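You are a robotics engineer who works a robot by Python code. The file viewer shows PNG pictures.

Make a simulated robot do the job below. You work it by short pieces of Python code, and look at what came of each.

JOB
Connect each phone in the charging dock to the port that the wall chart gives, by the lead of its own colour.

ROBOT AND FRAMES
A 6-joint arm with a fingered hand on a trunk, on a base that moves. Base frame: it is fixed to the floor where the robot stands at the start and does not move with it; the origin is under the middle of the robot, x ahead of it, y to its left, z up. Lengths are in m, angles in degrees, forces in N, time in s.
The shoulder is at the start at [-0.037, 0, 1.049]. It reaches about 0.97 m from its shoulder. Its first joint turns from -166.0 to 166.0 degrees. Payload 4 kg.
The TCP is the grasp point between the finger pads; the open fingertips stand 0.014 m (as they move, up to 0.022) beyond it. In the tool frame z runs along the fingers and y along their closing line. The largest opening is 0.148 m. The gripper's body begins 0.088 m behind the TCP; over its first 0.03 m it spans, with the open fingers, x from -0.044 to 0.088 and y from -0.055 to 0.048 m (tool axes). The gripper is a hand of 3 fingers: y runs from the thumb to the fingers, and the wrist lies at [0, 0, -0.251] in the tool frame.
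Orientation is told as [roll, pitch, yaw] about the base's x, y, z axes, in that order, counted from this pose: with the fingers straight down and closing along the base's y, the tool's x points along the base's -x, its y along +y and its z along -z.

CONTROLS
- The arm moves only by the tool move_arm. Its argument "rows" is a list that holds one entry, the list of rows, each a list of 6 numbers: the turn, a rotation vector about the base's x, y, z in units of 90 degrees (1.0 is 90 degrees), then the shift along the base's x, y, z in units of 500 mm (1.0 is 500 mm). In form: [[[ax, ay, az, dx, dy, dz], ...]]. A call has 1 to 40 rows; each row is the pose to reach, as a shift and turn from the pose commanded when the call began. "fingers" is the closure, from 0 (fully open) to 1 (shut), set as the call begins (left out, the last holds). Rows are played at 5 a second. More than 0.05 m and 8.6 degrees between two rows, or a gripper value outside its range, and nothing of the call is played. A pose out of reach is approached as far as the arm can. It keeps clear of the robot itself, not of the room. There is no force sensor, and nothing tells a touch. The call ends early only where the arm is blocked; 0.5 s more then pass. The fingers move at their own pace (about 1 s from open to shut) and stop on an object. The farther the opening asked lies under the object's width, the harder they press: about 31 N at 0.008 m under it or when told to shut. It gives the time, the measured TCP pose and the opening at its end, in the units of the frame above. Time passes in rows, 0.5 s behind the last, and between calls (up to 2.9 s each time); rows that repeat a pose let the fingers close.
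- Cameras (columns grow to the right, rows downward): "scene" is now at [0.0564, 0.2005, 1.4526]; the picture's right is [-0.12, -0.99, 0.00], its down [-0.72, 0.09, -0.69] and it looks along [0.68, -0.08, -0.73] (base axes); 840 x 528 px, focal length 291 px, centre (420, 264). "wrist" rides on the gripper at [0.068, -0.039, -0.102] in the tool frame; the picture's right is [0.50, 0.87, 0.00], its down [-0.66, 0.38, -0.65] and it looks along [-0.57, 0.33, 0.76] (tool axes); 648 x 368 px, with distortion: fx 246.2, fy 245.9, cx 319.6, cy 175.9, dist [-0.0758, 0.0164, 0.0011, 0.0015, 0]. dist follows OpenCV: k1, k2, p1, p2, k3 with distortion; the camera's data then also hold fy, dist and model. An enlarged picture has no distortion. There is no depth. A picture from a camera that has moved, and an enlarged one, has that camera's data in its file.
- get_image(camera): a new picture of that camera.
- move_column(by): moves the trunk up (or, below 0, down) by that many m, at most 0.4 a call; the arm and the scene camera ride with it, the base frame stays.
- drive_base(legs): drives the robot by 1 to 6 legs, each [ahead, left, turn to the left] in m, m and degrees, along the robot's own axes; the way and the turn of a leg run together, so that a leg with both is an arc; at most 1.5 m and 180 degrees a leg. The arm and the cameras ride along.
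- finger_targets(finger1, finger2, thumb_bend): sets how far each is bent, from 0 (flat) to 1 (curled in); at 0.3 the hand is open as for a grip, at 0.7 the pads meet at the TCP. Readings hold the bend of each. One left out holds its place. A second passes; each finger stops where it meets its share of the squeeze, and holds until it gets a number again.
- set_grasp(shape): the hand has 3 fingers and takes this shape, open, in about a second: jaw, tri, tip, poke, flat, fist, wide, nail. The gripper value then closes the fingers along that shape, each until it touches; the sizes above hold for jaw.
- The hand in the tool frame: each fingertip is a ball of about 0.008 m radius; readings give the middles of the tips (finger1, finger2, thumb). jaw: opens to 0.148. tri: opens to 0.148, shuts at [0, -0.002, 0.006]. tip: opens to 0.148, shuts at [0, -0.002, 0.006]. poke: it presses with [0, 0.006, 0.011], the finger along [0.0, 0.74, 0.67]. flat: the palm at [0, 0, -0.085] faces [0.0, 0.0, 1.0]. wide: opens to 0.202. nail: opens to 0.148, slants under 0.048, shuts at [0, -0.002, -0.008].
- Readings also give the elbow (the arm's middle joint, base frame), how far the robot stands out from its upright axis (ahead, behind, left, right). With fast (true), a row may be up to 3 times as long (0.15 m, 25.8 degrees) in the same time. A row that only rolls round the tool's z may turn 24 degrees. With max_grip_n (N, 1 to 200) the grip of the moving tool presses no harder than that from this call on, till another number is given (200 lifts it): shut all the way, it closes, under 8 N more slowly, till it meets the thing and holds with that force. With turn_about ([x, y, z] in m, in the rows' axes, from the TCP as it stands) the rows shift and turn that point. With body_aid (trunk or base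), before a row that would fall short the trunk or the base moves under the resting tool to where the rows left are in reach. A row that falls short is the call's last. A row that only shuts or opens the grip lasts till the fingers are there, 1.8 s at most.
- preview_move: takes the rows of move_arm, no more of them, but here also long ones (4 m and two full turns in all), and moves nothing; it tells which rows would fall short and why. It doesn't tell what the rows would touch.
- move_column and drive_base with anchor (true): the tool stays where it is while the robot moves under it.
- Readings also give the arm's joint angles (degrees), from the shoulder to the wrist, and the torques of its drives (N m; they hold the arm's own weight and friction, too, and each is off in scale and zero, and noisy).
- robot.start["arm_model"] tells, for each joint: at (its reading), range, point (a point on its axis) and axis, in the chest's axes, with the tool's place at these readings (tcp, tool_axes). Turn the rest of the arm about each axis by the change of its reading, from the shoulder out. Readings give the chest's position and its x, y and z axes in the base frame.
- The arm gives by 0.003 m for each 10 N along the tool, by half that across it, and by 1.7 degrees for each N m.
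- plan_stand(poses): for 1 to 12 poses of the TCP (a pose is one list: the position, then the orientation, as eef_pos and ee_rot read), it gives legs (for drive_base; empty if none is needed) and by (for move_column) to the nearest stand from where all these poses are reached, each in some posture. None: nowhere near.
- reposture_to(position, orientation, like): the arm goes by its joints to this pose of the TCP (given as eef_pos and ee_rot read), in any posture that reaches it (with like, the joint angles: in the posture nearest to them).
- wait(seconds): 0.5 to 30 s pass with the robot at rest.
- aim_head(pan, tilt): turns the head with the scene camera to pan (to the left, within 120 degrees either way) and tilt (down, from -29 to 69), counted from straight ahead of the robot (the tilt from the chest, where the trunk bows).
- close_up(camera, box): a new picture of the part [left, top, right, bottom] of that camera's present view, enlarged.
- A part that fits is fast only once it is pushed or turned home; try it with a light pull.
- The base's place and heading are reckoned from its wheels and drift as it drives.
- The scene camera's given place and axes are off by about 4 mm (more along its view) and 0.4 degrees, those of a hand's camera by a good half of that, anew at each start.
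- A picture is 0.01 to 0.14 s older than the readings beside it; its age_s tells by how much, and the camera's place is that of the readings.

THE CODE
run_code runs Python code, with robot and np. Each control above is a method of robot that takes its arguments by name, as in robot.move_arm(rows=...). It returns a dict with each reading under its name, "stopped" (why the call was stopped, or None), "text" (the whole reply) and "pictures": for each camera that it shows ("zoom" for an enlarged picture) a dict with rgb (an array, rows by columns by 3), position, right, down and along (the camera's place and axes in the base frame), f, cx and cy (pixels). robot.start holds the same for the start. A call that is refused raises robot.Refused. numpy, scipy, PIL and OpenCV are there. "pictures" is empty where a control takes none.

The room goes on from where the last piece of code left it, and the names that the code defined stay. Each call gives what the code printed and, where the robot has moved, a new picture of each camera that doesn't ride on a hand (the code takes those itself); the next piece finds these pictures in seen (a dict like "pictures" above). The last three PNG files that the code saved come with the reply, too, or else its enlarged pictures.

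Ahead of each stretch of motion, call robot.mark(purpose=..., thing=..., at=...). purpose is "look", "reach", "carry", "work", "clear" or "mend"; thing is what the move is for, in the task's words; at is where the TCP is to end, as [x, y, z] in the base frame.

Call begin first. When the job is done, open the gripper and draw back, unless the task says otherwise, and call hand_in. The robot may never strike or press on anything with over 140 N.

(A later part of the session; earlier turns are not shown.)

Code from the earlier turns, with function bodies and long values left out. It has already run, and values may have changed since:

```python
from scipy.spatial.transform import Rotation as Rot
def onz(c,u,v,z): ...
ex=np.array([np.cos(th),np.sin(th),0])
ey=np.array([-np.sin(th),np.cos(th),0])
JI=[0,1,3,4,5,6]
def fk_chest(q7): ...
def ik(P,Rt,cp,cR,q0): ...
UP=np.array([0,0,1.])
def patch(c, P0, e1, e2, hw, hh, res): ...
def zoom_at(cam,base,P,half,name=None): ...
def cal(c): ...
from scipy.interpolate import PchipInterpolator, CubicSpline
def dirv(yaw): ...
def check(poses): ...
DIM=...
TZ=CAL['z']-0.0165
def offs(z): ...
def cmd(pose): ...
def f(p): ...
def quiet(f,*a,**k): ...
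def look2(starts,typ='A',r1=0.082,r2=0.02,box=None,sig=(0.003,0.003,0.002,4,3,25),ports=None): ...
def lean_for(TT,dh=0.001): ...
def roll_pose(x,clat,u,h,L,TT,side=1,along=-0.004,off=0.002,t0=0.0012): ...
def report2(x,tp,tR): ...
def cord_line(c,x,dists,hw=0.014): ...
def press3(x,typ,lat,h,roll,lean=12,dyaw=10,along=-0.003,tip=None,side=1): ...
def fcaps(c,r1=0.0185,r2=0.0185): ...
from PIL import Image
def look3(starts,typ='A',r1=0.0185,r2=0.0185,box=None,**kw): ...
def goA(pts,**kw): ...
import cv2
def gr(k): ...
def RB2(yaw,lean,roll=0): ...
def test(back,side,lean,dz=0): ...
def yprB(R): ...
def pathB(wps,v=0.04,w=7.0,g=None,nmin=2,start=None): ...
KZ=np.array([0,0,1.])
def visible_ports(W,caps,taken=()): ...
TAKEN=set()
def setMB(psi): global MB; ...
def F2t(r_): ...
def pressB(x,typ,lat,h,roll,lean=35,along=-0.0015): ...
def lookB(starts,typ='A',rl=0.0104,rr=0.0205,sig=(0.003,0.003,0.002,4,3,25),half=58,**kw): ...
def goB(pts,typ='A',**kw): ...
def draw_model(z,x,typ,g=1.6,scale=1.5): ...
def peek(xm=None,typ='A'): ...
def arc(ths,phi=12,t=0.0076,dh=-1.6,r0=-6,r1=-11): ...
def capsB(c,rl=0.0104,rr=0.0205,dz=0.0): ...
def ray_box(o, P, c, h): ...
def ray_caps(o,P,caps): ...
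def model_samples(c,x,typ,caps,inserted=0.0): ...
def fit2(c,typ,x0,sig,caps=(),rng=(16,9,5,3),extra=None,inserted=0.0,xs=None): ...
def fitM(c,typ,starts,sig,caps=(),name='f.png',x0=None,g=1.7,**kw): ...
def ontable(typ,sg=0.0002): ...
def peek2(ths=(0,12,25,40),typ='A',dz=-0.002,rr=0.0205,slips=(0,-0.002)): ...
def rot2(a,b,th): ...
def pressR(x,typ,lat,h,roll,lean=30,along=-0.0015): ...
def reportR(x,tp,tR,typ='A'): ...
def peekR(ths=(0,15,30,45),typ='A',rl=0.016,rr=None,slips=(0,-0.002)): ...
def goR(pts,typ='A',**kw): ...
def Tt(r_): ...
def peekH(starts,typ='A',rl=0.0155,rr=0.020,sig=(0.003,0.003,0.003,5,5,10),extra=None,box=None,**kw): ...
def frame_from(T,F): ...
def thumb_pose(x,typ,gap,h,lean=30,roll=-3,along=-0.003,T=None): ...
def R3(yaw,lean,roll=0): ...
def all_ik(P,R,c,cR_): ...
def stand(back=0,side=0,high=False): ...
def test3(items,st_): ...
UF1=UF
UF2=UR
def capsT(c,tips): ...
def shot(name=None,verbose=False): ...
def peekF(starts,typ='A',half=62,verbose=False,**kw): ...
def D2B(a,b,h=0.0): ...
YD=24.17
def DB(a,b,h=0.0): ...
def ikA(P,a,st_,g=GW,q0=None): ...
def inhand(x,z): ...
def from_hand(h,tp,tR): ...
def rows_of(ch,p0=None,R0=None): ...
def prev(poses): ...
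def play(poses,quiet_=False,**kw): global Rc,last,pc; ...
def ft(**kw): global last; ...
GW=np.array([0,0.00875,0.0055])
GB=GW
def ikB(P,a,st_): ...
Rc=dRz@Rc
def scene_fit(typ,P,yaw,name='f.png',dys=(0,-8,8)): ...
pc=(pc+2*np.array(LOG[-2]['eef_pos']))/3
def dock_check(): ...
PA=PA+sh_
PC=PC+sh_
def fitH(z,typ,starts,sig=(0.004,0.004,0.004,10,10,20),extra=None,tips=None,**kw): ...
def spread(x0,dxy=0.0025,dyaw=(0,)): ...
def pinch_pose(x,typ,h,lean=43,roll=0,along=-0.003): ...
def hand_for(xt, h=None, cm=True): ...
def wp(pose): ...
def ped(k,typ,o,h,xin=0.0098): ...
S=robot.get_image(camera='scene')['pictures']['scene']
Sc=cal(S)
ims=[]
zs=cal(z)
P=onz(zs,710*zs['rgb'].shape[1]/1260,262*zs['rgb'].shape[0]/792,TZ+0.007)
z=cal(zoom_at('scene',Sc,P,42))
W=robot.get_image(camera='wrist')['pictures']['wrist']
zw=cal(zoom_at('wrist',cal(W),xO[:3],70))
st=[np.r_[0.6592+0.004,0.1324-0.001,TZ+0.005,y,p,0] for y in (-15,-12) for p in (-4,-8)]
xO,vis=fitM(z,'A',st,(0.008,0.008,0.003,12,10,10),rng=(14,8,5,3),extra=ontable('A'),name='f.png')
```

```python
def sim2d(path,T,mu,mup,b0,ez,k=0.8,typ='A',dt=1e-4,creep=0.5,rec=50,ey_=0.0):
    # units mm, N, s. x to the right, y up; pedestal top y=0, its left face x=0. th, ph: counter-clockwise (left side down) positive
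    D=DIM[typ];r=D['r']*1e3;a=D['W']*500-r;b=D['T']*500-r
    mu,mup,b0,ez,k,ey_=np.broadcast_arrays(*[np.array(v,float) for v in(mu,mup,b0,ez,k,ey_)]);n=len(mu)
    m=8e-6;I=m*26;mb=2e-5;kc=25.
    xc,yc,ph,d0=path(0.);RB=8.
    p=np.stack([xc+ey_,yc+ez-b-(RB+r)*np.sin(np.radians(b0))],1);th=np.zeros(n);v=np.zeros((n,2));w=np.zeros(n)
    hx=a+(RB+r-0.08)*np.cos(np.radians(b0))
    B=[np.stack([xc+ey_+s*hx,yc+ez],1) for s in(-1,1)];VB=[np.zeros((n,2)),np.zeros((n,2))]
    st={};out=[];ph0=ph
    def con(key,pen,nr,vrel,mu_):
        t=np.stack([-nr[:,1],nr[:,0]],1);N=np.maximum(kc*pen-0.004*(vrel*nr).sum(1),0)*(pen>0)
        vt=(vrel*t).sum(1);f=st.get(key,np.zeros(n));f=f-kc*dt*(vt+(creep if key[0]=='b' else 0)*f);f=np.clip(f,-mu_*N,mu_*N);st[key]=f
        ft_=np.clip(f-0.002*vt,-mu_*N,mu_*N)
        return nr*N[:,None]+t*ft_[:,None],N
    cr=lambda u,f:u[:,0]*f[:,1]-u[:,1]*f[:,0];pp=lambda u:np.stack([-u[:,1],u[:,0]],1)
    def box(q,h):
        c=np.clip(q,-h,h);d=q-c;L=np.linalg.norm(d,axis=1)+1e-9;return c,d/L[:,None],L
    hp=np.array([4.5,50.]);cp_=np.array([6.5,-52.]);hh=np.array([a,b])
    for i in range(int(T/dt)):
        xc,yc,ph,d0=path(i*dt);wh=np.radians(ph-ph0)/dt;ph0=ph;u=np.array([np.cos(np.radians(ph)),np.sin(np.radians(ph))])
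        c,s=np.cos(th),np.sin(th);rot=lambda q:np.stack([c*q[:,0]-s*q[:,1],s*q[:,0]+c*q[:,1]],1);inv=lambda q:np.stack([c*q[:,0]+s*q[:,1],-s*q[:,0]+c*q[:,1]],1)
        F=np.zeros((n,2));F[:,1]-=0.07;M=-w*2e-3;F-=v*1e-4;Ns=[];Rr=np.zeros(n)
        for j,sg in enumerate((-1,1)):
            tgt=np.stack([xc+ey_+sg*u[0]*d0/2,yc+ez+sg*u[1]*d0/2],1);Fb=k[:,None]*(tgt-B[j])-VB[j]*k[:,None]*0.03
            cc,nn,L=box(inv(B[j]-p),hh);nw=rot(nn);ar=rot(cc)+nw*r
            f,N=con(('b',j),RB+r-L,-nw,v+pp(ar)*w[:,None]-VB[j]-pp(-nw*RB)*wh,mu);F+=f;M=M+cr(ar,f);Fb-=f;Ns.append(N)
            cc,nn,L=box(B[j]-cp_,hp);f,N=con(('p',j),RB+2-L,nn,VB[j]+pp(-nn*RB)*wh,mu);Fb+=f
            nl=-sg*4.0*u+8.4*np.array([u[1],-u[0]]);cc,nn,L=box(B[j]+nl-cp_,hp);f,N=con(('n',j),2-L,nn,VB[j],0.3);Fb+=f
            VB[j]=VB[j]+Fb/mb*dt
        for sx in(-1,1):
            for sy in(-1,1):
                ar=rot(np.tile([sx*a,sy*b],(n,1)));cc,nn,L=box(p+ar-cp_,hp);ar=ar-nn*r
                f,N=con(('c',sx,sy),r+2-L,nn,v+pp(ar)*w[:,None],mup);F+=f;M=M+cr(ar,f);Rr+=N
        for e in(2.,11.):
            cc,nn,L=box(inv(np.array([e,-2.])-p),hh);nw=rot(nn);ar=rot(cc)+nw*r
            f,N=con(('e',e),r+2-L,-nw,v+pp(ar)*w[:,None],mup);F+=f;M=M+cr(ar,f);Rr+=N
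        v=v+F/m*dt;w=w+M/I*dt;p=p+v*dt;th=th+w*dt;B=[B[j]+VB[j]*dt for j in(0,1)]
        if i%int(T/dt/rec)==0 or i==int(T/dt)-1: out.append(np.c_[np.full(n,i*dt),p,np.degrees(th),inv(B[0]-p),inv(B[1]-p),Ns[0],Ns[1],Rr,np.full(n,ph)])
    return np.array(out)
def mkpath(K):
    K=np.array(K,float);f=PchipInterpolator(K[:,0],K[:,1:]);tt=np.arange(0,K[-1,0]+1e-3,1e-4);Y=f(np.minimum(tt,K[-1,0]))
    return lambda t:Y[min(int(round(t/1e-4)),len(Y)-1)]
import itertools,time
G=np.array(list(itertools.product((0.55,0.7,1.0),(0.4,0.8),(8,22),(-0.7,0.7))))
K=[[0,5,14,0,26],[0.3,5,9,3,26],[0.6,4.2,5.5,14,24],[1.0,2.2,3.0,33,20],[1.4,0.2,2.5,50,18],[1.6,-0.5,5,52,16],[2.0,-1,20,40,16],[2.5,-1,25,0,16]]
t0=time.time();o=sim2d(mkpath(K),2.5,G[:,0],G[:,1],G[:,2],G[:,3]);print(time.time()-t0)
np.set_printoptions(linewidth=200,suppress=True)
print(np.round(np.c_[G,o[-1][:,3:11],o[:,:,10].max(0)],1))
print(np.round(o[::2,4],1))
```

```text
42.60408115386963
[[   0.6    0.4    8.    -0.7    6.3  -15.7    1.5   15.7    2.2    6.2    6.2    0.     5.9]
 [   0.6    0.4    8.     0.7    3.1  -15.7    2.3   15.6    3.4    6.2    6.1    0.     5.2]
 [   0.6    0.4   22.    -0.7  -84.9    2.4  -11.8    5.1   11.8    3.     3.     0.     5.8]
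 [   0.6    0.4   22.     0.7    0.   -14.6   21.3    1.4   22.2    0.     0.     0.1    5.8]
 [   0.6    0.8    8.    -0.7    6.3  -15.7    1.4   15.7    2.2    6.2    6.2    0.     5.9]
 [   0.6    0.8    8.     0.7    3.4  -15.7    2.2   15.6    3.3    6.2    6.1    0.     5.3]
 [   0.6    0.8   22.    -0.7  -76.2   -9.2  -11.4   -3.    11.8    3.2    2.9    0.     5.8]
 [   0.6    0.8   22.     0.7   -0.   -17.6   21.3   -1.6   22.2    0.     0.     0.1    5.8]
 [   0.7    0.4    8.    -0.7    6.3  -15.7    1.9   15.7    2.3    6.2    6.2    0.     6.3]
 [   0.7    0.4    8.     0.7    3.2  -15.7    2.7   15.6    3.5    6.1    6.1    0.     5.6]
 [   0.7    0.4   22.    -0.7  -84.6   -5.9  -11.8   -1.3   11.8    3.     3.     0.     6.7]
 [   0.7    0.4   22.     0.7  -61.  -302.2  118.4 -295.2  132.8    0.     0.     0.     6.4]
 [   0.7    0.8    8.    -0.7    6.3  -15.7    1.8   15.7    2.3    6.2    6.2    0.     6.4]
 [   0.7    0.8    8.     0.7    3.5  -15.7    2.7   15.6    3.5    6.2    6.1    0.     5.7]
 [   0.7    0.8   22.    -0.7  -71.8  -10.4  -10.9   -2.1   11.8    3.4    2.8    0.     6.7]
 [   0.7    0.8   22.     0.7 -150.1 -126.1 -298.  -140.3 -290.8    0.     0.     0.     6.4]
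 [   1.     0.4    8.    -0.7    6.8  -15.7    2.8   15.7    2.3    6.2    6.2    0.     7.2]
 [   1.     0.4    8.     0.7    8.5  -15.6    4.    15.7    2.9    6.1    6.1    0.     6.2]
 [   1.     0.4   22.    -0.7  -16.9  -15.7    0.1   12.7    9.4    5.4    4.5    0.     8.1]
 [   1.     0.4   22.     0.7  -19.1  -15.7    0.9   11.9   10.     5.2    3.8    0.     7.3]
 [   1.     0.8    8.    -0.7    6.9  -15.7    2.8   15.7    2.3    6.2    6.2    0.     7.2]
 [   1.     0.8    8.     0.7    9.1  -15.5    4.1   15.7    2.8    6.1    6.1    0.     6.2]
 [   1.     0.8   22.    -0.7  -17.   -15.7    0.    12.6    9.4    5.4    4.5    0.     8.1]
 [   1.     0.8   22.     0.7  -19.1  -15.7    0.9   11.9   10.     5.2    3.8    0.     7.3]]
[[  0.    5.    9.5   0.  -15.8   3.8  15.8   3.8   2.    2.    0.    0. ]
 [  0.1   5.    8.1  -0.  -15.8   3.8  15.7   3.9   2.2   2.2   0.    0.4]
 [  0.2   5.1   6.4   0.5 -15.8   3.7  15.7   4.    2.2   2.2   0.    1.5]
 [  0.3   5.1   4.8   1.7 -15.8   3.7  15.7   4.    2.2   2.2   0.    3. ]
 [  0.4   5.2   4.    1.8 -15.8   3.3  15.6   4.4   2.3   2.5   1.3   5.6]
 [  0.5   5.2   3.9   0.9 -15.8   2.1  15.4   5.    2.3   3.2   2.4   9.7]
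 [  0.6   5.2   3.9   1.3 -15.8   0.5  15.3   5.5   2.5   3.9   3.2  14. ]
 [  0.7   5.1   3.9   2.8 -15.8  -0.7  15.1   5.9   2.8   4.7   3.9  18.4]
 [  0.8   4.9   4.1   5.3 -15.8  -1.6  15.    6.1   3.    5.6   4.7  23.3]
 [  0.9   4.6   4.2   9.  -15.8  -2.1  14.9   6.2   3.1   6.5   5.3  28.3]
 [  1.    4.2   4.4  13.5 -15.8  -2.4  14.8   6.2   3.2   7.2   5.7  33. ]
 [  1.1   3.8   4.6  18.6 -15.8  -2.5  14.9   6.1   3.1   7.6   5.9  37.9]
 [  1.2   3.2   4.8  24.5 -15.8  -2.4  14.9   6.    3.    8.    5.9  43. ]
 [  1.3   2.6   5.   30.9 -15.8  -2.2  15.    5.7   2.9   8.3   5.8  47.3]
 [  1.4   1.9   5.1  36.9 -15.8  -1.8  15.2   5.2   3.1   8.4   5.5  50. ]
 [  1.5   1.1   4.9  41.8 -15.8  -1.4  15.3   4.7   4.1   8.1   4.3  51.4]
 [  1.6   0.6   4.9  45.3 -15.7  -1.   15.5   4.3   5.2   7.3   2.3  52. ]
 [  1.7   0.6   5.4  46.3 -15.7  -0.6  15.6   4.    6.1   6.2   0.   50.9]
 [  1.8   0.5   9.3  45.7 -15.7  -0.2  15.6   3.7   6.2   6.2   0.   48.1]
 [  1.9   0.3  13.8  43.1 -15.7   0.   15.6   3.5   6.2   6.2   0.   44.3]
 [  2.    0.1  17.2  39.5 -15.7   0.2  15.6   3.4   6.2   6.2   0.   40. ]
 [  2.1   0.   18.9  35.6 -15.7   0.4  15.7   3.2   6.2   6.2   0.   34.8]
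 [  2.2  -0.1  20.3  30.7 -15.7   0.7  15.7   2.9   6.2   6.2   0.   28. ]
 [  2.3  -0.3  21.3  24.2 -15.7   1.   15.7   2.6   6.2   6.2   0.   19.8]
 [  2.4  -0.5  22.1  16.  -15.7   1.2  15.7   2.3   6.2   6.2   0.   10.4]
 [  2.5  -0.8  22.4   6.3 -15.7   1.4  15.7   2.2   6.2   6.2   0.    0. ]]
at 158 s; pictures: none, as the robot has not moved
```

```python
def sim2(K,tk,par,typ='A',dt=4e-4,rec=40):
    # K: (n,knots,4) = x_p,h (ridge in hand frame), roll ccw, rest distance; par: mu,mup,b0,ez,ey,k,kv ratio,creep
    D=DIM[typ];r=D['r']*1e3;a=D['W']*500-r;b=D['T']*500-r;n=len(K)
    mu,mup,b0,ez,ey_,k,kr,creep=par.T;RB=8.;kc=14.;m=2.5e-5;I=m*30;mb=3e-5;E=2-2j
    f=PchipInterpolator(tk,K,axis=1);NS=int(tk[-1]/dt);sub=10;Y=f(np.minimum(np.arange(0,NS+2*sub,sub)*dt,tk[-1]))
    def hand(i):
        y=Y[:,i//sub]+(Y[:,i//sub+1]-Y[:,i//sub])*(i%sub)/sub;u=np.exp(1j*np.radians(y[:,2]))
        return E+u*(-y[:,0]+1j*y[:,1])+ey_+1j*ez,u,y[:,3],np.radians(y[:,2])
    c,u,d0,ph0=hand(0);p=c-1j*u*(b+(RB+r)*np.sin(np.radians(b0)));th=ph0.copy();v=np.zeros(n,complex);w=np.zeros(n)
    hx=a+(RB+r-0.12)*np.cos(np.radians(b0));B=np.stack([c-u*hx,c+u*hx]);VB=np.zeros((2,n),complex);sg=np.array([[-1.],[1.]]);st={};out=[];tg0=None
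    def con(key,pen,nr,vr,mu_,cp=0):
        q=vr*np.conj(nr);N=np.maximum(kc*pen-0.008*q.real,0)*(pen>0);vt=q.imag;L=mu_*N
        f=st.get(key,0);f=np.clip(f-kc*dt*(vt+cp*f),-L,L);st[key]=f
        return nr*(N+1j*np.clip(f-0.004*vt,-L,L)),N
    def box(q,hx_,hy_):
        c=np.clip(q.real,-hx_,hx_)+1j*np.clip(q.imag,-hy_,hy_);d=q-c;L=np.abs(d)+1e-9;return c,d/L,L
    cr=lambda r_,f:(np.conj(r_)*f).imag;cp_=6.5-52j;CO=np.array([[a+1j*b],[a-1j*b],[-a+1j*b],[-a-1j*b]]);EE=np.array([[2-2j],[11-2j]])
    for i in range(NS):
        c,u,d0,ph=hand(i);wh=(ph-ph0)/dt;ph0=ph;R=np.exp(1j*th);Rc_=np.conj(R)
        tg=c+sg*u*d0/2;vt=0 if tg0 is None else (tg-tg0)/dt;tg0=tg
        e=(tg-B+(vt-VB)*0.02)*np.conj(u);Fb=k*(e.real+1j*kr*e.imag)*u
        cc,nn,L=box((B-p)*Rc_,a,b);nw=nn*R;ar=cc*R+nw*r
        f,Nb=con('b',RB+r-L,-nw,v+1j*ar*w-VB+1j*nw*RB*wh,mu,creep);F=f.sum(0)-0.07j-v*3e-4;M=cr(ar,f).sum(0)-w*8e-3;Fb=Fb-f
        cc,nn,L=box(B-cp_,4.5,50);f,N1=con('p',RB+2-L,nn,VB-1j*nn*RB*wh,mu);Fb=Fb+f
        cc,nn,L=box(B+u*(-sg*4-8.4j)-cp_,4.5,50);f,N2=con('n',2-L,nn,VB,0.3);Fb=Fb+f
        ar=CO*R;cc,nn,L=box(p+ar-cp_,4.5,50);ar=ar-nn*r;f,N=con('c',r+2-L,nn,v+1j*ar*w,mup);F=F+f.sum(0);M=M+cr(ar,f).sum(0);Rr=N.sum(0)
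        cc,nn,L=box((EE-p)*Rc_,a,b);nw=nn*R;ar=cc*R+nw*r;f,N=con('e',r+2-L,-nw,v+1j*ar*w,mup);F=F+f.sum(0);M=M+cr(ar,f).sum(0);Rr=Rr+N.sum(0)
        VB=VB+Fb/mb*dt;v=v+F/m*dt;w=w+M/I*dt;p=p+v*dt;th=th+w*dt;B=B+VB*dt
        if i%(NS//rec)==0 or i==NS-1:
            q=(B-p)*np.exp(-1j*th);out.append(np.c_[np.full(n,i*dt),p.real,p.imag,np.degrees(th),q[0].real,q[0].imag,q[1].real,q[1].imag,Nb[0],Nb[1],Rr,(N1+N2).sum(0),np.degrees(ph)])
    return np.array(out)
def pars(n,seed=0,e=0.6):
    g=np.random.default_rng(seed);return np.c_[g.uniform(0.55,0.95,n),g.uniform(0.3,0.8,n),g.uniform(6,24,n),g.uniform(-e,e,n),g.uniform(-e,e,n),g.uniform(0.6,1.2,n),g.uniform(0.6,1.5,n),g.uniform(0,0.6,n)]
def good(o):
    q=o[-1];return (abs(q[:,5]+11.8)<0.7)&(abs(q[:,7]-11.8)<0.7)&(q[:,8]>0.5)
PP=pars(24);tk=np.array([0,0.9,1.0,1.4,2.0,2.2]);cand=[];lab=[]
for ph in(30,42,54):
    for xp in(-2,-3.5,-5):
        for he in(3,0.5,-2):
            for d1 in(27,24):
                cand.append([[xp,13,ph,d1],[xp,he,ph,d1],[xp,he,ph,d1],[xp,he,ph,17],[xp,16,ph,17],[xp,18,ph,17]]);lab.append((ph,xp,he,d1))
cand=np.array(cand,float);t0=time.time()
o=sim2(np.repeat(cand,len(PP),0),tk,np.tile(PP,(len(cand),1)));print(time.time()-t0)
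g=good(o).reshape(len(cand),-1);off=((o[-1,:,4]+o[-1,:,6])/2).reshape(len(cand),-1);fell=(o[-1,:,8]<0.2).reshape(len(cand),-1)
for l,a,b_,c_,R_ in zip(lab,g,off,fell,(o[:,:,10]+o[:,:,11]).max(0).reshape(len(cand),-1)): print(l,a.sum(),'fell',c_.sum(),'off',np.round(b_[a].mean(),1) if a.any() else '',round(R_.mean(),1))
```

```text
11.540189027786255
(30, -2, 3, 27) 21 fell 0 off 3.8 4.0
(30, -2, 3, 24) 11 fell 0 off 1.1 6.1
(30, -2, 0.5, 27) 12 fell 5 off 5.9 6.8
(30, -2, 0.5, 24) 14 fell 1 off 5.8 7.0
(30, -2, -2, 27) 0 fell 15 off  9.9
(30, -2, -2, 24) 6 fell 10 off 5.9 9.9
(30, -3.5, 3, 27) 22 fell 0 off 0.0 3.5
(30, -3.5, 3, 24) 5 fell 0 off -1.1 5.5
(30, -3.5, 0.5, 27) 19 fell 3 off 5.8 6.3
(30, -3.5, 0.5, 24) 17 fell 3 off 4.9 6.6
(30, -3.5, -2, 27) 5 fell 12 off 5.2 10.6
(30, -3.5, -2, 24) 10 fell 6 off 5.4 9.9
(30, -5, 3, 27) 11 fell 0 off -3.9 3.3
(30, -5, 3, 24) 2 fell 1 off -5.5 5.0
(30, -5, 0.5, 27) 20 fell 1 off 2.1 7.1
(30, -5, 0.5, 24) 18 fell 0 off 0.8 7.0
(30, -5, -2, 27) 12 fell 6 off 3.1 11.5
(30, -5, -2, 24) 14 fell 3 off 1.2 11.2
(42, -2, 3, 27) 21 fell 0 off 5.0 5.2
(42, -2, 3, 24) 11 fell 0 off 3.6 6.2
(42, -2, 0.5, 27) 14 fell 3 off 5.0 9.4
(42, -2, 0.5, 24) 18 fell 2 off 5.3 8.9
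(42, -2, -2, 27) 7 fell 12 off 5.4 10.8
(42, -2, -2, 24) 11 fell 7 off 5.2 12.2
(42, -3.5, 3, 27) 20 fell 0 off 3.3 4.4
(42, -3.5, 3, 24) 8 fell 0 off -1.6 5.7
(42, -3.5, 0.5, 27) 21 fell 2 off 5.0 9.1
(42, -3.5, 0.5, 24) 22 fell 2 off 4.0 8.2
(42, -3.5, -2, 27) 8 fell 8 off 4.7 12.2
(42, -3.5, -2, 24) 15 fell 3 off 4.8 12.8
(42, -5, 3, 27) 12 fell 0 off -3.4 3.8
(42, -5, 3, 24) 1 fell 0 off 5.1 5.2
(42, -5, 0.5, 27) 20 fell 0 off 2.1 8.6
(42, -5, 0.5, 24) 19 fell 0 off -0.8 8.4
(42, -5, -2, 27) 15 fell 3 off 3.5 13.0
(42, -5, -2, 24) 18 fell 2 off 1.3 13.1
(54, -2, 3, 27) 22 fell 0 off 4.8 6.8
(54, -2, 3, 24) 10 fell 0 off 4.3 7.1
(54, -2, 0.5, 27) 22 fell 1 off 5.2 11.5
(54, -2, 0.5, 24) 20 fell 1 off 5.1 11.5
(54, -2, -2, 27) 15 fell 4 off 5.1 13.0
(54, -2, -2, 24) 13 fell 5 off 4.9 13.7
(54, -3.5, 3, 27) 19 fell 0 off 1.4 5.3
(54, -3.5, 3, 24) 8 fell 0 off -1.4 6.1
(54, -3.5, 0.5, 27) 23 fell 0 off 4.7 11.2
(54, -3.5, 0.5, 24) 23 fell 0 off 4.3 10.4
(54, -3.5, -2, 27) 19 fell 3 off 4.5 13.9
(54, -3.5, -2, 24) 20 fell 2 off 4.7 13.9
(54, -5, 3, 27) 1 fell 0 off 5.0 5.3
(54, -5, 3, 24) 1 fell 0 off 4.9 6.1
(54, -5, 0.5, 27) 22 fell 0 off 1.6 9.6
(54, -5, 0.5, 24) 16 fell 0 off -2.3 9.2
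(54, -5, -2, 27) 21 fell 1 off 2.9 13.7
(54, -5, -2, 24) 18 fell 0 off -0.3 13.4
at 158 s; pictures: none, as the robot has not moved
```

```python
def mkK(z):
    ph,xp0,xp1,he,d1,ph1,xr=z
    return [[xp0,13,ph,d1],[(xp0+xp1)/2,(13+he)/2,(ph+ph1)/2,d1],[xp1,he,ph1,d1],[xp1,he,ph1,d1],[xp1,he,ph1,16],[xp1+xr,16,ph1,16],[xp1+xr,18,ph1,16]]
tk=np.array([0,0.4,0.8,1.0,1.4,2.0,2.2])
def score(o,nc):
    g=good(o);off=(o[-1,:,4]+o[-1,:,6])/2;fell=o[-1,:,8]<0.2;Fm=(o[:,:,10]+o[:,:,11]).max(0)
    s=g*(1-0.02*np.minimum(off**2,30))-2.0*fell-0.01*Fm
    return s.reshape(nc,-1).mean(1),g.reshape(nc,-1).mean(1),fell.reshape(nc,-1).mean(1)
mean=np.array([33,-3.5,-3.8,2.3,27,33,0]);sd=np.array([8,1.2,1.2,1.0,1.0,8,3]);g_=np.random.default_rng(1)
for it in range(5):
    Z=mean+sd*g_.normal(size=(48,7));Z[0]=mean;Z[:,4]=np.clip(Z[:,4],24,27.8);PP=pars(32,it+10,0.7)
    Kc=np.array([mkK(z_) for z_ in Z]);o=sim2(np.repeat(Kc,len(PP),0),tk,np.tile(PP,(len(Z),1)))
    s,gd,fl=score(o,len(Z));i=np.argsort(-s)[:10]
    print(it,'mean',np.round(mean,1),round(s[0],2),gd[0],fl[0],'best',np.round(Z[i[0]],1),round(s[i[0]],2),gd[i[0]],fl[i[0]])
    mean=Z[i].mean(0);sd=0.7*Z[i].std(0)+0.3*sd
print(np.round(mean,2),np.round(sd,2))
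```

```text
0 mean [33.  -3.5 -3.8  2.3 27.  33.   0. ] 0.39 0.90625 0.0625 best [32.4 -4.6 -3.9  2.4 27.  28.9  1.8] 0.6 0.9375 0.0
1 mean [34.1 -3.6 -4.5  2.4 27.2 39.1 -0.9] 0.5 0.9375 0.0 best [32.9 -4.3 -4.1  2.4 26.4 30.6 -2.1] 0.58 0.96875 0.0
2 mean [32.1 -3.7 -4.4  2.4 27.2 37.6 -0.6] 0.48 0.8125 0.0 best [31.4 -3.8 -3.9  2.  27.  45.6 -1. ] 0.54 1.0 0.0
3 mean [30.9 -4.2 -4.   2.3 27.1 44.5 -1.9] 0.57 0.96875 0.0 best [28.7 -4.2 -4.1  2.9 27.8 32.9 -1. ] 0.67 0.9375 0.0
4 mean [29.9 -4.7 -4.1  2.5 27.3 41.8 -1.8] 0.54 0.9375 0.0 best [28.8 -5.3 -4.6  2.3 27.5 32.  -2.5] 0.62 0.9375 0.0
[28.22 -4.62 -4.31  2.4  27.14 35.2  -1.88] [3.06 0.69 0.3  0.34 0.38 6.29 1.22]
at 158 s; pictures: none, as the robot has not moved
```

```python
HT=0.1213;LEAN=55;HB=0.0084
o=sim2(np.repeat(np.array([mkK([30,-4.4,-4.3,2.4,27,32,-1.5])]),6,0),tk,np.array([[0.6,0.5,b0,ez,0,0.8,1,0.3] for b0,ez in((10,0),(20,0),(10,0.8),(10,-0.8),(20,0.8),(20,-0.8))]))
print(np.round(o[4:30:2,0],1));print(np.round(o[18],1));print(np.round(o[-1],1))
def hover(x,typ,up=0.030,back=0.012,lean=None):
    p,R=pinch_pose(x,typ,HB,LEAN if lean is None else lean,along=-0.004)
    return p+UP*up-dirv(x[3])*back,R
hv=hover(xO,'A');w_=wp(hv)
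poses=pathB([(DB(0.675,-0.215,0.115),(12,50,2)),w_],v=0.04,w=7)
check(poses);print(prev(poses))
def ridge(k,xp,h,roll,xin=0.007,lean=None):
    ph=np.radians(roll);u=-ey*np.cos(ph)+UP*np.sin(ph);w=ey*np.sin(ph)+UP*np.cos(ph)
    E=PC[k-1]+ex*(xin+0.0013)+ey*0.0045;E[2]=TZ+HT-0.002
    return E-u*xp+w*h,(YD,LEAN if lean is None else lean,-roll)
for k in range(1,11):
    P,a=ridge(k,-0.0043,0.0024,30);R=RB2(*a);cp_=np.array(last['chest position']);cR_=np.array(last['chest axes']).T
    P2=PA[k-1]-ex*0.03;R2=RB2(YD,LEAN,0)
    print(k,[np.round(q).astype(int).tolist() for q in all_ik(P-R@GW,R,cp_,cR_)],'|',[np.round(q).astype(int).tolist() for q in all_ik(P2-R2@GW,R2,cp_,cR_)])
```

```text
[[  0.2   2.7   5.3  30.4 -15.7   4.1  15.7   4.2   1.7   1.7   0.3   0.   30.5]
 [  0.3   3.    5.1  27.5 -15.7   3.6  15.5   4.6   1.6   2.1   1.9   0.   30.8]
 [  0.4   3.5   4.9  22.  -15.8   0.8  15.3   5.3   1.3   2.5   1.9   0.   31.1]
 [  0.5   4.1   4.5  15.4 -15.8  -2.2  15.    6.2   1.5   2.9   2.5   0.   31.5]
 [  0.7   4.6   4.1   5.  -14.9  -6.5  14.3   7.5   1.4   2.9   1.8   0.   31.8]
 [  0.8   4.5   3.9   0.2 -13.3  -8.9  13.9   8.    1.1   2.8   1.8   0.   32. ]
 [  0.9   4.5   3.9   0.2 -13.2  -9.1  13.9   8.    1.1   2.8   1.7   0.   32. ]
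 [  1.    4.5   3.9   0.2 -13.1  -9.1  13.9   8.    1.1   2.8   1.7   0.   32. ]
 [  1.1   4.5   3.9   0.1 -13.1  -9.1  13.9   8.    1.9   3.6   1.7   0.   32. ]
 [  1.2   4.5   3.9  -0.2 -12.9  -9.1  13.7   7.9   3.5   5.3   1.7   0.   32. ]
 [  1.3   4.5   3.9  -0.4 -12.8  -9.1  13.6   7.9   4.8   6.7   1.7   0.   32. ]
 [  1.4   4.4   4.   -1.4 -12.6  -9.2  13.5   8.    5.    6.9   1.7   0.   32. ]
 [  1.5   3.7   4.9  -9.7 -11.7 -10.   12.8   8.9   4.9   6.2   1.    0.   32. ]]
[[  1.    4.5   3.9   0.2 -13.1  -9.1  13.9   8.    1.1   2.8   1.7   0.   32. ]
 [  1.    5.    3.9  -0.3 -13.2  -9.1  12.8   9.2   0.8   3.2   2.7   0.   32. ]
 [  1.    4.9   3.9   0.6 -14.   -8.   13.9   8.    1.4   2.7   1.3   0.   32. ]
 [  1.    4.1   3.9  -0.2 -12.1 -10.   13.9   7.9   0.8   2.9   2.2   0.   32. ]
 [  1.    5.4   3.9  -0.3 -14.   -8.1  12.7   9.3   1.    2.9   2.2   0.   32. ]
 [  1.    4.6   3.9  -0.5 -12.5  -9.7  12.8   9.1   0.5   3.4   3.3   0.3  32. ]]
[[  2.2  -6.   21.2 -54.9   4.6 -11.7   7.3  11.7   3.    3.    0.    0.   32. ]
 [  2.2  -4.9  19.8 -57.5   3.4 -11.7   4.9  11.7   3.    3.    0.    0.   32. ]
 [  2.2  -3.2  18.  -57.5  -0.2 -11.7   2.4  11.7   3.    3.    0.    0.   32. ]
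 [  2.2  -7.8  21.1 -42.7   4.3 -11.7  11.   10.6   2.8   2.9   0.    0.   32. ]
 [  2.2  -2.8  17.4 -57.7  -0.5 -11.7   1.3  11.7   3.    3.    0.    0.   32. ]
 [  2.2  -5.3  19.7 -57.5   4.3 -11.7   5.7  11.7   3.    3.    0.    0.   32. ]]
rows 9 end [ -6.   1. 129.  79. -39. 134.] min|J5| 6 max step [ 7.  5. 10. 58. 14. 64.] ikerr 0.0
would fall short: row 5, 6, 7, 8, 9 (row 5: the arm can't take that pose from this posture; short by 0.022 m and 5.0 degrees; another posture of the arm reaches the last pose; with body_aid the robot looks for a place from which the rows are in reach)
fingertips at the last pose, as now bent (base frame): [[0.645, 0.123, 0.838], [0.652, 0.149, 0.836], [0.602, 0.149, 0.848]]
1 [[-35, 9, 105, -89, 49, -102], [-35, 9, 105, 91, -49, 78]] | [[-27, 8, 125, -125, 31, -40], [-26, 8, 125, 55, -31, 140]]
2 [[-30, 6, 110, -92, 45, -100], [-30, 6, 110, 88, -45, 80]] | [[-20, 6, 128, -135, 28, -33], [-20, 6, 128, 44, -28, 147]]
3 [[-24, 3, 113, -95, 40, -99], [-24, 3, 113, 85, -40, 81]] | [[-14, 4, 130, -148, 26, -24], [-14, 4, 130, 32, -26, 156]]
4 [[-18, 1, 116, -99, 35, -98], [-18, 1, 116, 81, -35, 82]] | [[-7, 3, 132, -163, 24, -13], [-7, 3, 131, 17, -24, 167]]
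5 [[-12, -1, 118, -104, 30, -95], [-12, -1, 118, 76, -30, 85]] | []
6 [[-5, -2, 119, -111, 24, -91], [-5, -2, 119, 69, -24, 89]] | [[8, 3, 131, -17, -24, -167], [8, 3, 132, 163, 24, 13]]
7 [[1, -2, 119, -121, 18, -84], [1, -2, 119, 59, -18, 97]] | [[15, 4, 130, -32, -26, -156], [15, 4, 130, 148, 26, 24]]
8 [[8, -1, 119, -137, 14, -70], [8, -1, 119, 43, -14, 110]] | [[22, 6, 128, -45, -28, -147], [22, 6, 128, 135, 28, 33]]
9 [[15, 0, 117, -164, 11, -46], [15, 0, 117, 16, -11, 135]] | [[28, 8, 125, -55, -31, -140], [28, 8, 125, 125, 31, 40]]
10 [[21, 2, 115, 163, 10, -15], [21, 2, 115, -17, -10, 165]] | [[33, 11, 121, -63, -34, -135], [33, 11, 121, 117, 34, 45]]
at 158 s; pictures: scene
```

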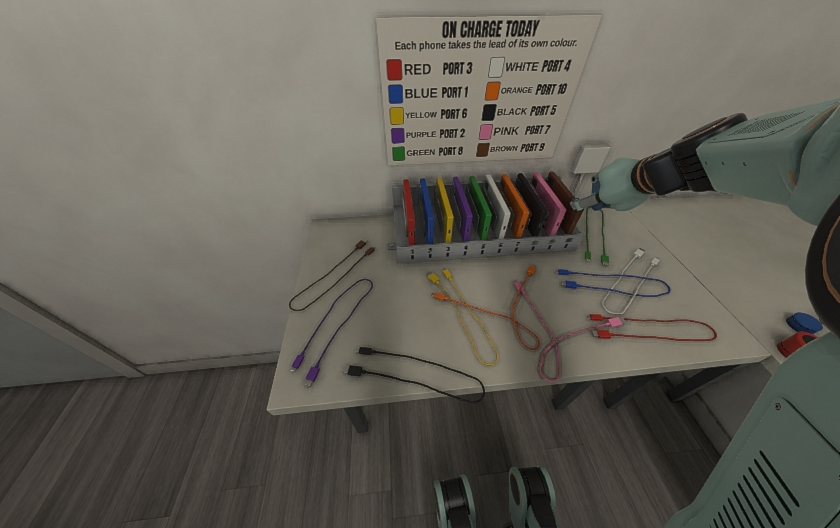

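```python
def chest(): return np.array(last['chest position']),np.array(last['chest axes']).T
def fkW(q6,st_=None):
    c,cR_=chest() if st_ is None else st_;q=np.zeros(7);q[JI]=q6;p,R=fk_chest(q);return c+cR_@p,cR_@R
def ikF(pose,st_=None,near=(90,90)):
    o=all_ik(pose[0],pose[1],*(chest() if st_ is None else st_))
    if not o: raise ValueError('no ik')
    return min(o,key=lambda q:abs(q[3]-near[0])+abs(q[5]-near[1])+(1000 if q[1]<-26 else 0))
def pathJ(wps,v=0.045,w=8.0,jw=14.,q0=None,start=None,show=True):
    p0,R0=(pc,Rc) if start is None else start
    if q0 is None: q0=ik(p0,R0,*chest(),np.array(last['joint angles']))[0][JI]
    Q=[q0]+[np.array(x,float) if len(x)==6 else ikF(x) for x in wps];Q=np.array(Q)
    s=np.r_[0,np.cumsum([max(np.linalg.norm(fkW(a)[0]-fkW(b)[0])/v,np.degrees(Rot.from_matrix(fkW(a)[1]@fkW(b)[1].T).magnitude())/w,abs(a-b).max()/jw)+1e-6 for a,b in zip(Q,Q[1:])])]
    f=PchipInterpolator(s,Q);n=max(2,int(np.ceil(s[-1]*1.1)))
    while True:
        t=(np.arange(n)+0.5)/n;vel=np.clip(np.minimum(t,1-t)/0.2,0,1);u=np.r_[0,np.cumsum(vel)];u/=u[-1];qq=f(u*s[-1]);out=[fkW(q) for q in qq]
        dp_=max(np.linalg.norm(a[0]-b[0]) for a,b in zip(out,out[1:]));dr=max(np.degrees(Rot.from_matrix(a[1]@b[1].T).magnitude()) for a,b in zip(out,out[1:]))
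        if dp_<min(0.0485,v*1.1) and dr<8.3 and abs(np.diff(qq,axis=0)).max()<jw*1.25: break
        n+=1
    if len(wps[-1])==2: out[-1]=wps[-1]
    if show: print('rows',n,'way',np.round(Q).astype(int).tolist())
    return out[1:]
def show(poses,step=1):
    for p,R in poses[::step]:
        P=p+R@GB;print(np.round([P@ex*1e3,P@ey*1e3,(P[2]-TZ)*1e3]).astype(int),np.round(yprB(R)-[YD,0,0]).astype(int),end=' | ')
    print()
poses=pathJ([hv]);show(poses);print(prev(poses))
```

```text
rows 7 way [[32, 6, 97, 53, 36, 117], [-6, 1, 129, 79, -39, 134]]
[ 736 -247  134] [-3 46  4] | [ 748 -218  114] [-9 48  5] | [ 746 -193   93] [-16  50   6] | [ 730 -171   73] [-24  51   5] | [ 702 -155   55] [-31  52   4] | [ 663 -144   42] [-38  54   1] | [ 647 -141   39] [-40  55   0] | 
every row is in reach
fingertips at the last pose, as now bent (base frame): [[0.645, 0.123, 0.838], [0.652, 0.149, 0.836], [0.602, 0.149, 0.848]]
at 158 s; pictures: scene
```

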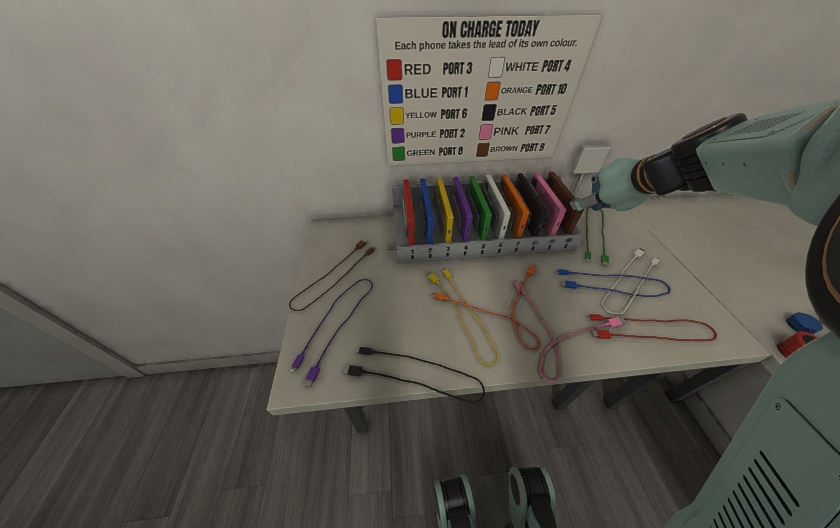

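```python
def pathH(wps,v=0.045,w=8.0,jw=14.,start=None,q0=None,verbose=True,st_=None,ramp=0.2):
    # wps: hand poses (p,R), or bare pinch points (wrist joints interpolated there)
    p0,R0=(pc,Rc) if start is None else start;st_=chest() if st_ is None else st_
    if q0 is None: q0=ik(p0,R0,*st_,np.array(last['joint angles']))[0][JI] if start is None else ikF(start,st_)
    P=[p0+R0@GB];Q=[q0]
    for x in wps:
        if len(x)==3 and np.ndim(x[0])==0: P.append(np.array(x));Q.append(None)
        else: P.append(x[0]+x[1]@GB);Q.append(np.array(x[2],float) if len(x)==3 else ikF(x,st_))
    P=np.array(P);d=np.linalg.norm(np.diff(P,axis=0),axis=1)/v+1e-6;kn=[i for i,q in enumerate(Q) if q is not None]
    for a,b in zip(kn,kn[1:]):
        need=max(np.degrees(Rot.from_matrix(fkW(Q[a],st_)[1]@fkW(Q[b],st_)[1].T).magnitude())/w,abs(Q[a]-Q[b]).max()/jw);d[a:b]*=max(1,need/d[a:b].sum())
    s=np.r_[0,np.cumsum(d)];fp=PchipInterpolator(s,P);fq=PchipInterpolator(s[kn],np.array([Q[i] for i in kn]));n=max(2,int(np.ceil(s[-1]*1.1)))
    def solve(sv):
        q=fq(sv).copy();Pt=fp(sv)
        for it in range(12):
            g=lambda q:(lambda o:o[0]+o[1]@GB)(fkW(q,st_));e=Pt-g(q)
            if np.linalg.norm(e)<1e-6: break
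            J=np.array([(g(q+np.eye(6)[j]*0.01)-g(q))/0.01 for j in range(3)]).T;q[:3]+=np.clip(np.linalg.solve(J,e),-10,10)
        return q
    while True:
        t=(np.arange(n)+0.5)/n;vel=np.clip(np.minimum(t,1-t)/ramp,0,1);u=np.r_[0,np.cumsum(vel)];u/=u[-1];qq=np.array([solve(x) for x in u*s[-1]]);out=[fkW(q,st_) for q in qq]
        dp_=max(np.linalg.norm(a[0]-b[0]) for a,b in zip(out,out[1:]));dr=max(np.degrees(Rot.from_matrix(a[1]@b[1].T).magnitude()) for a,b in zip(out,out[1:]))
        if dp_<min(0.0485,v*1.3+0.0004*dr) and dr<8.3 and abs(np.diff(qq,axis=0)).max()<jw*1.3: break
        n+=1
    out[-1]=(wps[-1][0],wps[-1][1])
    if verbose: print('rows',n,'way',[np.round(Q[i]).astype(int).tolist() for i in kn],'J2min',round(qq[:,1].min()),'J3max',round(qq[:,2].max()))
    return out[1:]
def handcaps(tips=None):
    tips=np.array(last['fingertips'] if tips is None else tips);C=[]
    for nm,u,F in(('F1',UF1,tips[0]),('F2',UF2,tips[1])):
        r_=F@u;I=lambda a:np.interp(r_,[0.008,0.0188,0.043,0.082],a)
        t=u*r_+KZ*0.0058;d_=u*I([0.025,0.0348,0.0557,0.0765])+KZ*I([-0.010,-0.0112,-0.0129,-0.0168]);p=u*I([0.042,0.048,0.061,0.0646])+KZ*I([-0.039,-0.0413,-0.0465,-0.049])
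        C+=[(nm+'tip',t,t,0.008),(nm+'d',t*0.6+d_*0.4,d_,0.0098),(nm+'m',d_,p,0.0115),(nm+'p',p,u*0.033-KZ*0.095,0.014)]
    A=np.array
    C+=[('Td',A([0,0.028,-0.038]),A([0,0.0056,-0.035]),0.010),('Tm',A([0,0.0056,-0.035]),A([0,-0.027,-0.041]),0.012),('Tp',A([0,-0.027,-0.041]),A([0,-0.035,-0.095]),0.014)]
    C+=[('body',A([0,0,-0.125]),A([0,0,-0.251]),0.052),('cam',A([0.072,-0.042,-0.108]),A([0.075,-0.043,-0.125]),0.024)]
    return C
D0=PA[0]@ex;L0=PA[0]@ey;L9=PA[9]@ey
def boxes():
    B=[('dock',[D0,L9-0.034,0],[D0+0.17,L0+0.034,0.05]),('wall',[D0+0.20,-2,0],[D0+1,2,2])]
    for k in range(10): B.append(('ph%d'%(k+1),[D0+0.0065,PC[k]@ey-0.0065,0],[D0+0.165,PC[k]@ey+0.0065,HT]))
    for typ,k in TAKEN:
        P=(PA if typ=='A' else PC)[k-1];D=DIM[typ];c=np.array([P@ex,P@ey,P[2]-TZ])
        B.append(('%s%d'%(typ,k),c-[0.024,D['T']/2,D['W']/2],c+[0,D['T']/2,D['W']/2]));B.append(('%s%dr'%(typ,k),c-[0.04,0.003,0.003],c+[0,0.003,0.003]))
    return B
def clear(poses,tips=None,skip=(),lim=0.012,sub=3):
    C=handcaps(tips);t=np.linspace(0,1,7)[:,None];pts=np.vstack([a+(b-a)*t for _,a,b,r in C]);rad=np.repeat([c[3] for c in C],7);nm=np.repeat([c[0] for c in C],7);res={};B=boxes()
    full=[(pc,Rc)]+list(poses) if sub>1 else list(poses);S_=[]
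    if sub>1:
        for i,(a,b) in enumerate(zip(full,full[1:])):
            for f in np.arange(1,sub+1)/sub: S_.append((i,a[0]+(b[0]-a[0])*f,Rot.from_rotvec(Rot.from_matrix(b[1]@a[1].T).as_rotvec()*f).as_matrix()@a[1]))
    else: S_=[(i,a[0],a[1]) for i,a in enumerate(full)]
    for i,p,R in S_:
        X=p+pts@R.T;X=np.c_[X@ex,X@ey,X[:,2]-TZ];ds=[('table',X[:,2]-rad)]
        for n_,lo,hi in B: ds.append((n_,np.linalg.norm(X-np.clip(X,lo,hi),axis=1)-rad))
        for n_,d in ds:
            if n_ in skip: continue
            j=d.argmin()
            if d[j]<lim and d[j]<res.get(n_,(9,))[0]: res[n_]=(d[j],nm[j],i)
    print('clearance',{k:(round(v[0]*1e3,1),str(v[1]),v[2]) for k,v in res.items()} or 'all > %d mm'%(lim*1e3))
    return res
poses=pathH([DB(0.695,-0.235,0.125),DB(0.655,-0.16,0.065),hv]);show(poses);clear(poses);print(prev(poses))
```

```text
rows 8 way [[32, 6, 97, 53, 36, 117], [-6, 1, 129, 79, -39, 134]] J2min -6 J3max 129
[ 721 -254  139] [-3 45  3] | [ 701 -240  129] [-11  47   4] | [ 685 -224  116] [-18  49   4] | [ 673 -203  101] [-24  51   5] | [ 664 -181   85] [-29  52   4] | [ 656 -161   66] [-34  53   3] | [ 649 -146   47] [-39  54   1] | [ 647 -141   39] [-40  55   0] | 
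clearance {'ph10': (np.float64(8.9), 'F1tip', 1), 'ph9': (np.float64(11.7), 'F2tip', 1)}
every row is in reach
fingertips at the last pose, as now bent (base frame): [[0.645, 0.123, 0.838], [0.652, 0.149, 0.836], [0.602, 0.149, 0.848]]
at 158 s; pictures: scene
```

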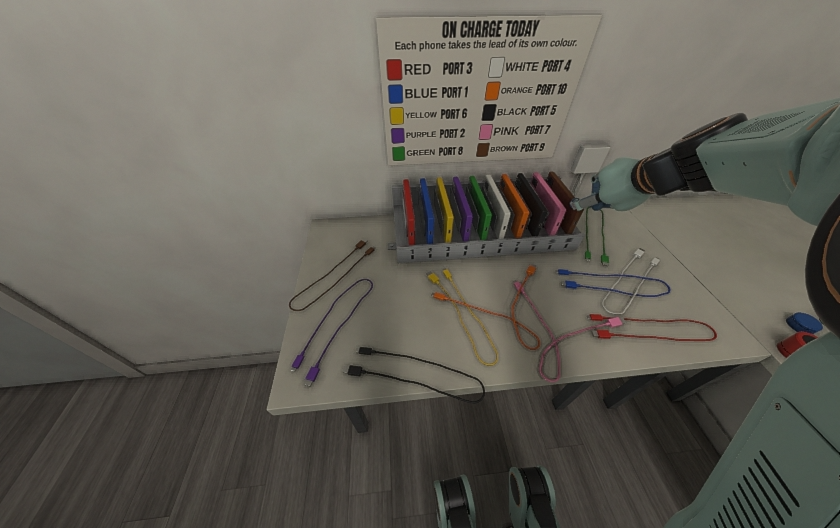

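```python
robot.mark(purpose='mend',thing='orange lead, dock plug',at=pinch_pose(xO,'A',HB,LEAN,along=-0.004)[0].tolist())
ft(finger1=0.632,finger2=0.632)
play(poses)
Wh=robot.get_image(camera='wrist')['pictures']['wrist']
Image.fromarray(Wh['rgb']).resize((1296,736),Image.BICUBIC).save('w.png')
x,z=peekF(spread(xO),'A',half=70,verbose=True,sig=(0.004,0.004,0.0015,6,3,3),extra=ontable('A'))
dp,dR=offs(z);print(np.round(dp*1e3,1),np.round(np.degrees(Rot.from_matrix(dR).as_rotvec()),2))
```

```text
t 158.9 bend [0.63, 0.63, 1.0] tips [[18.3, 10.8, 5.8], [-18.2, 11.6, 6.5], [0.6, 28.0, -37.6]] 
t 161.0 tips [[18.3, 10.8, 5.8], [-18.2, 11.6, 6.5], [0.6, 28.0, -37.6]] q [-6, 0, 130, 78, -38, 135] tq [0.67, -12.72, -6.24, -0.3, -0.4, 0.04] err [ 1.4  0.3 -0.3]
pnp n 8 rms mm 0.03 pv [ 0.77  0.63 -0.91] [ 0.11 -0.06 -0.06] ['A4', 'A5', 'A7', 'A8', 'A9', 'C7', 'C8', 'C9']
fit A [0.6632 0.1306 0.8039] [-16.1  -5.4  -0.5] inl 42/54 sc 10 sd [0.32 0.17 0.37] [0.5 1.7 1.2] | others [(9, -1), (0, 1), (-4, 0)]
  plug frame: L [-21.4  19.1  29.1] R [-21.4 -17.4  29.6] dist 36.5 | heights L,R,plug [35.5 36.4  4.7] hand [-15.8  54.9   0.4]
[ 0.8 -0.6  1.3] [-0.39  0.02 -0.26]
at 161 s; pictures: scene, w.png, f.png
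```

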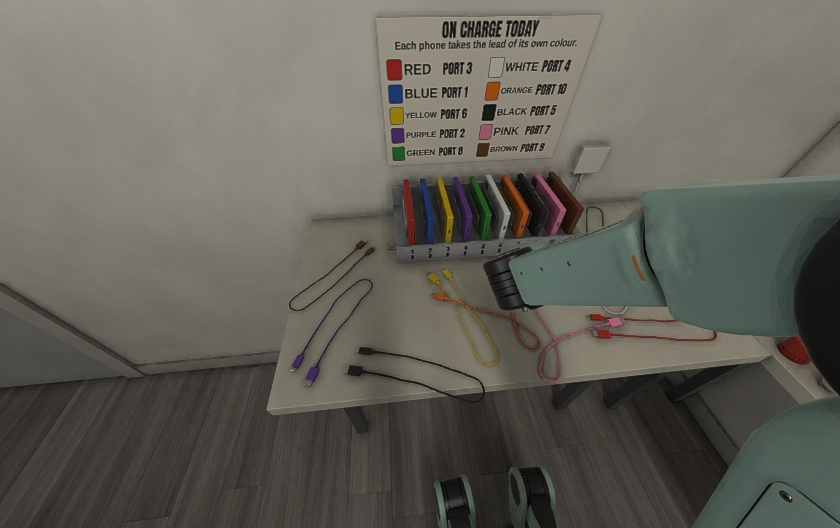

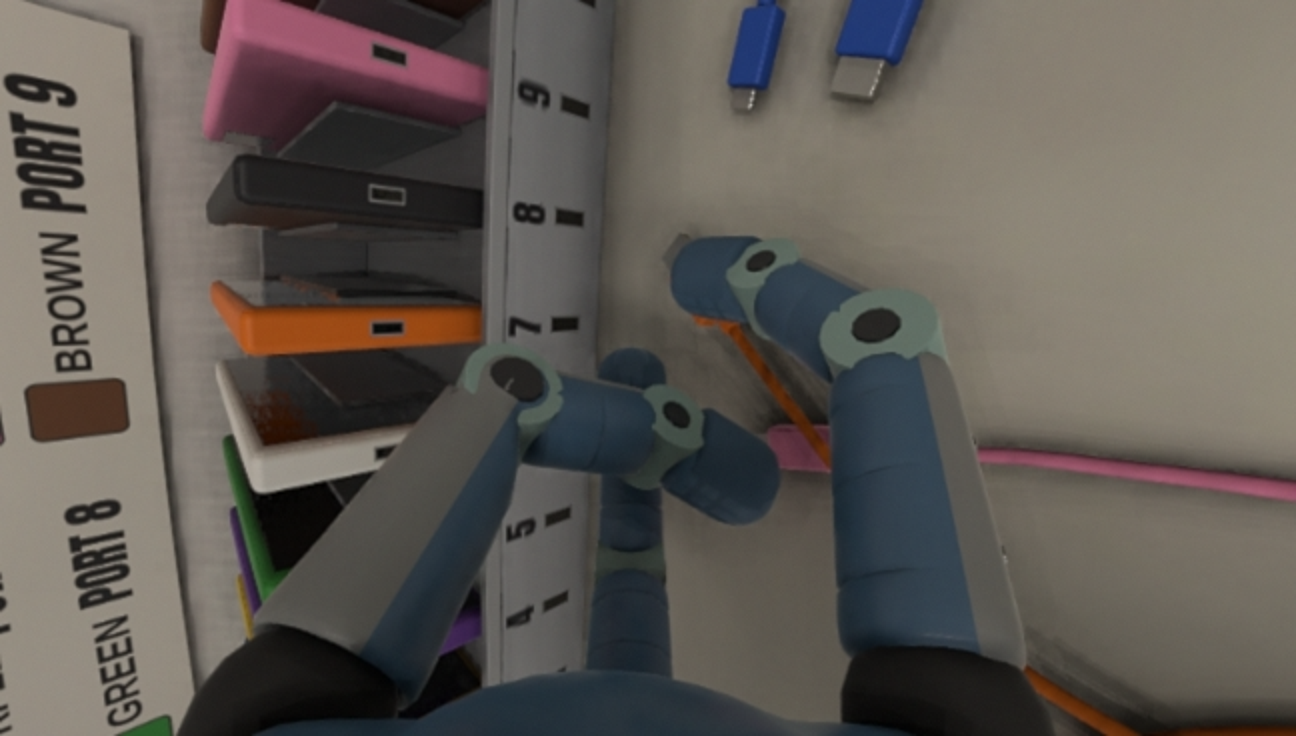

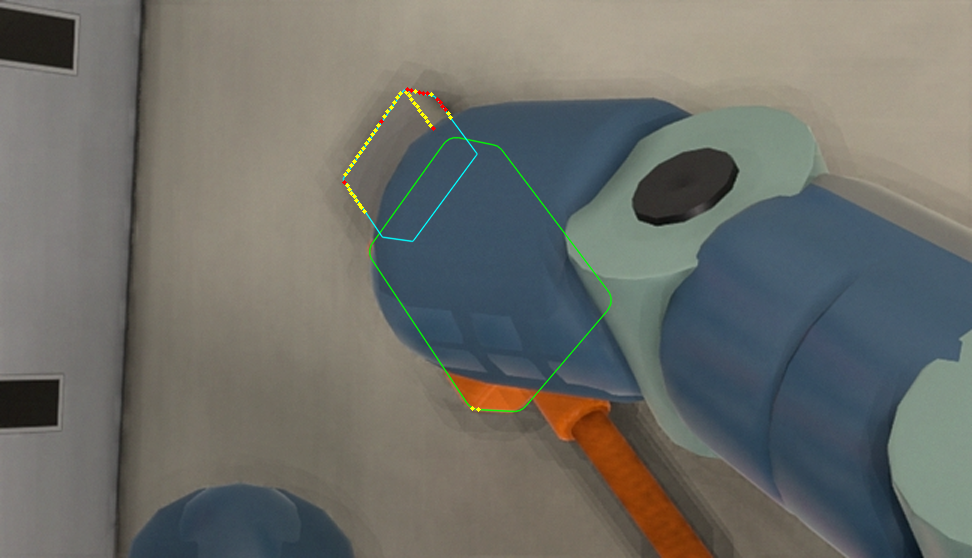

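```python
def pinch2(x,h=None,lean=None,along=-0.004,roll=0):
    R=RB2(x[3],LEAN if lean is None else lean,roll);P=x[:3]+dirv(x[3])*along;P[2]=TZ+(HB if h is None else h);return P-R@GW,R
xO=np.r_[(x[:3]+xO[:3])/2,-16.1,-5.7,0]
tg=cmd(pinch2(xO));w_=wp(tg)
poses=pathB([(w_[0]+UP*0.010-dirv(xO[3])*0.002,w_[1]),w_],v=0.012);clear(poses,skip=('table',))
play(poses)
x,z=peekF(spread(xO),'A',half=70,verbose=True,sig=(0.004,0.004,0.0015,6,3,3),extra=ontable('A'))
print(np.round(offs(z)[0]*1e3,1))
Wd=robot.get_image(camera='wrist')['pictures']['wrist']
def fshift(Wa,Wb):
    out=[]
    for box in([360,115,400,145],[338,122,372,150],[300,172,335,190]):
        f=lambda W:cv2.resize(W['rgb'].astype(np.float32),None,fx=4,fy=4,interpolation=cv2.INTER_CUBIC)
        A,B=f(Wa),f(Wb);l,t,r_,b=[4*q for q in box];m=cv2.matchTemplate(B[t-30:b+30,l-30:r_+30],A[t:b,l:r_],cv2.TM_CCOEFF_NORMED);_,s,_,loc=cv2.minMaxLoc(m);out.append(((loc[0]-30)/4,(loc[1]-30)/4,round(s,2)))
    return out
print(fshift(Wh,Wd))
```

```text
clearance all > 12 mm
t 162.5 tips [[18.1, 8.4, 6.0], [-17.3, 10.1, 4.8], [0.2, 27.8, -39.0]] q [-5, 6, 129, 72, -39, 142] tq [0.67, -12.93, -4.47, -0.21, -0.19, 0.16] err [ 0.5 -0.3  0.3]
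pnp n 7 rms mm 0.054 pv [ 0.65 -0.67  0.08] [ 0.06 -0.05 -0.03] ['A4', 'A8', 'A9', 'C6', 'C7', 'C8', 'C9']
fit A [0.6628 0.131  0.8039] [-16.   -5.8  -0.6] inl 154/167 sc 114 sd [0.14 0.09 0.17] [0.2 0.2 0.4] | others [(114, -1), (114, -1), (114, -1)]
  plug frame: L [-5.9 17.4  3.3] R [ -4.2 -18.    3.9] dist 35.5 | heights L,R,plug [8.4 9.1 4.7] hand [-16.2  55.2   0. ]
[ 1.  -0.6  0.9]
[(-1.25, -0.75, 0.91), (-1.25, -0.5, 0.98), (-2.0, 0.0, 0.57)]
at 163 s; pictures: scene, f.png
```

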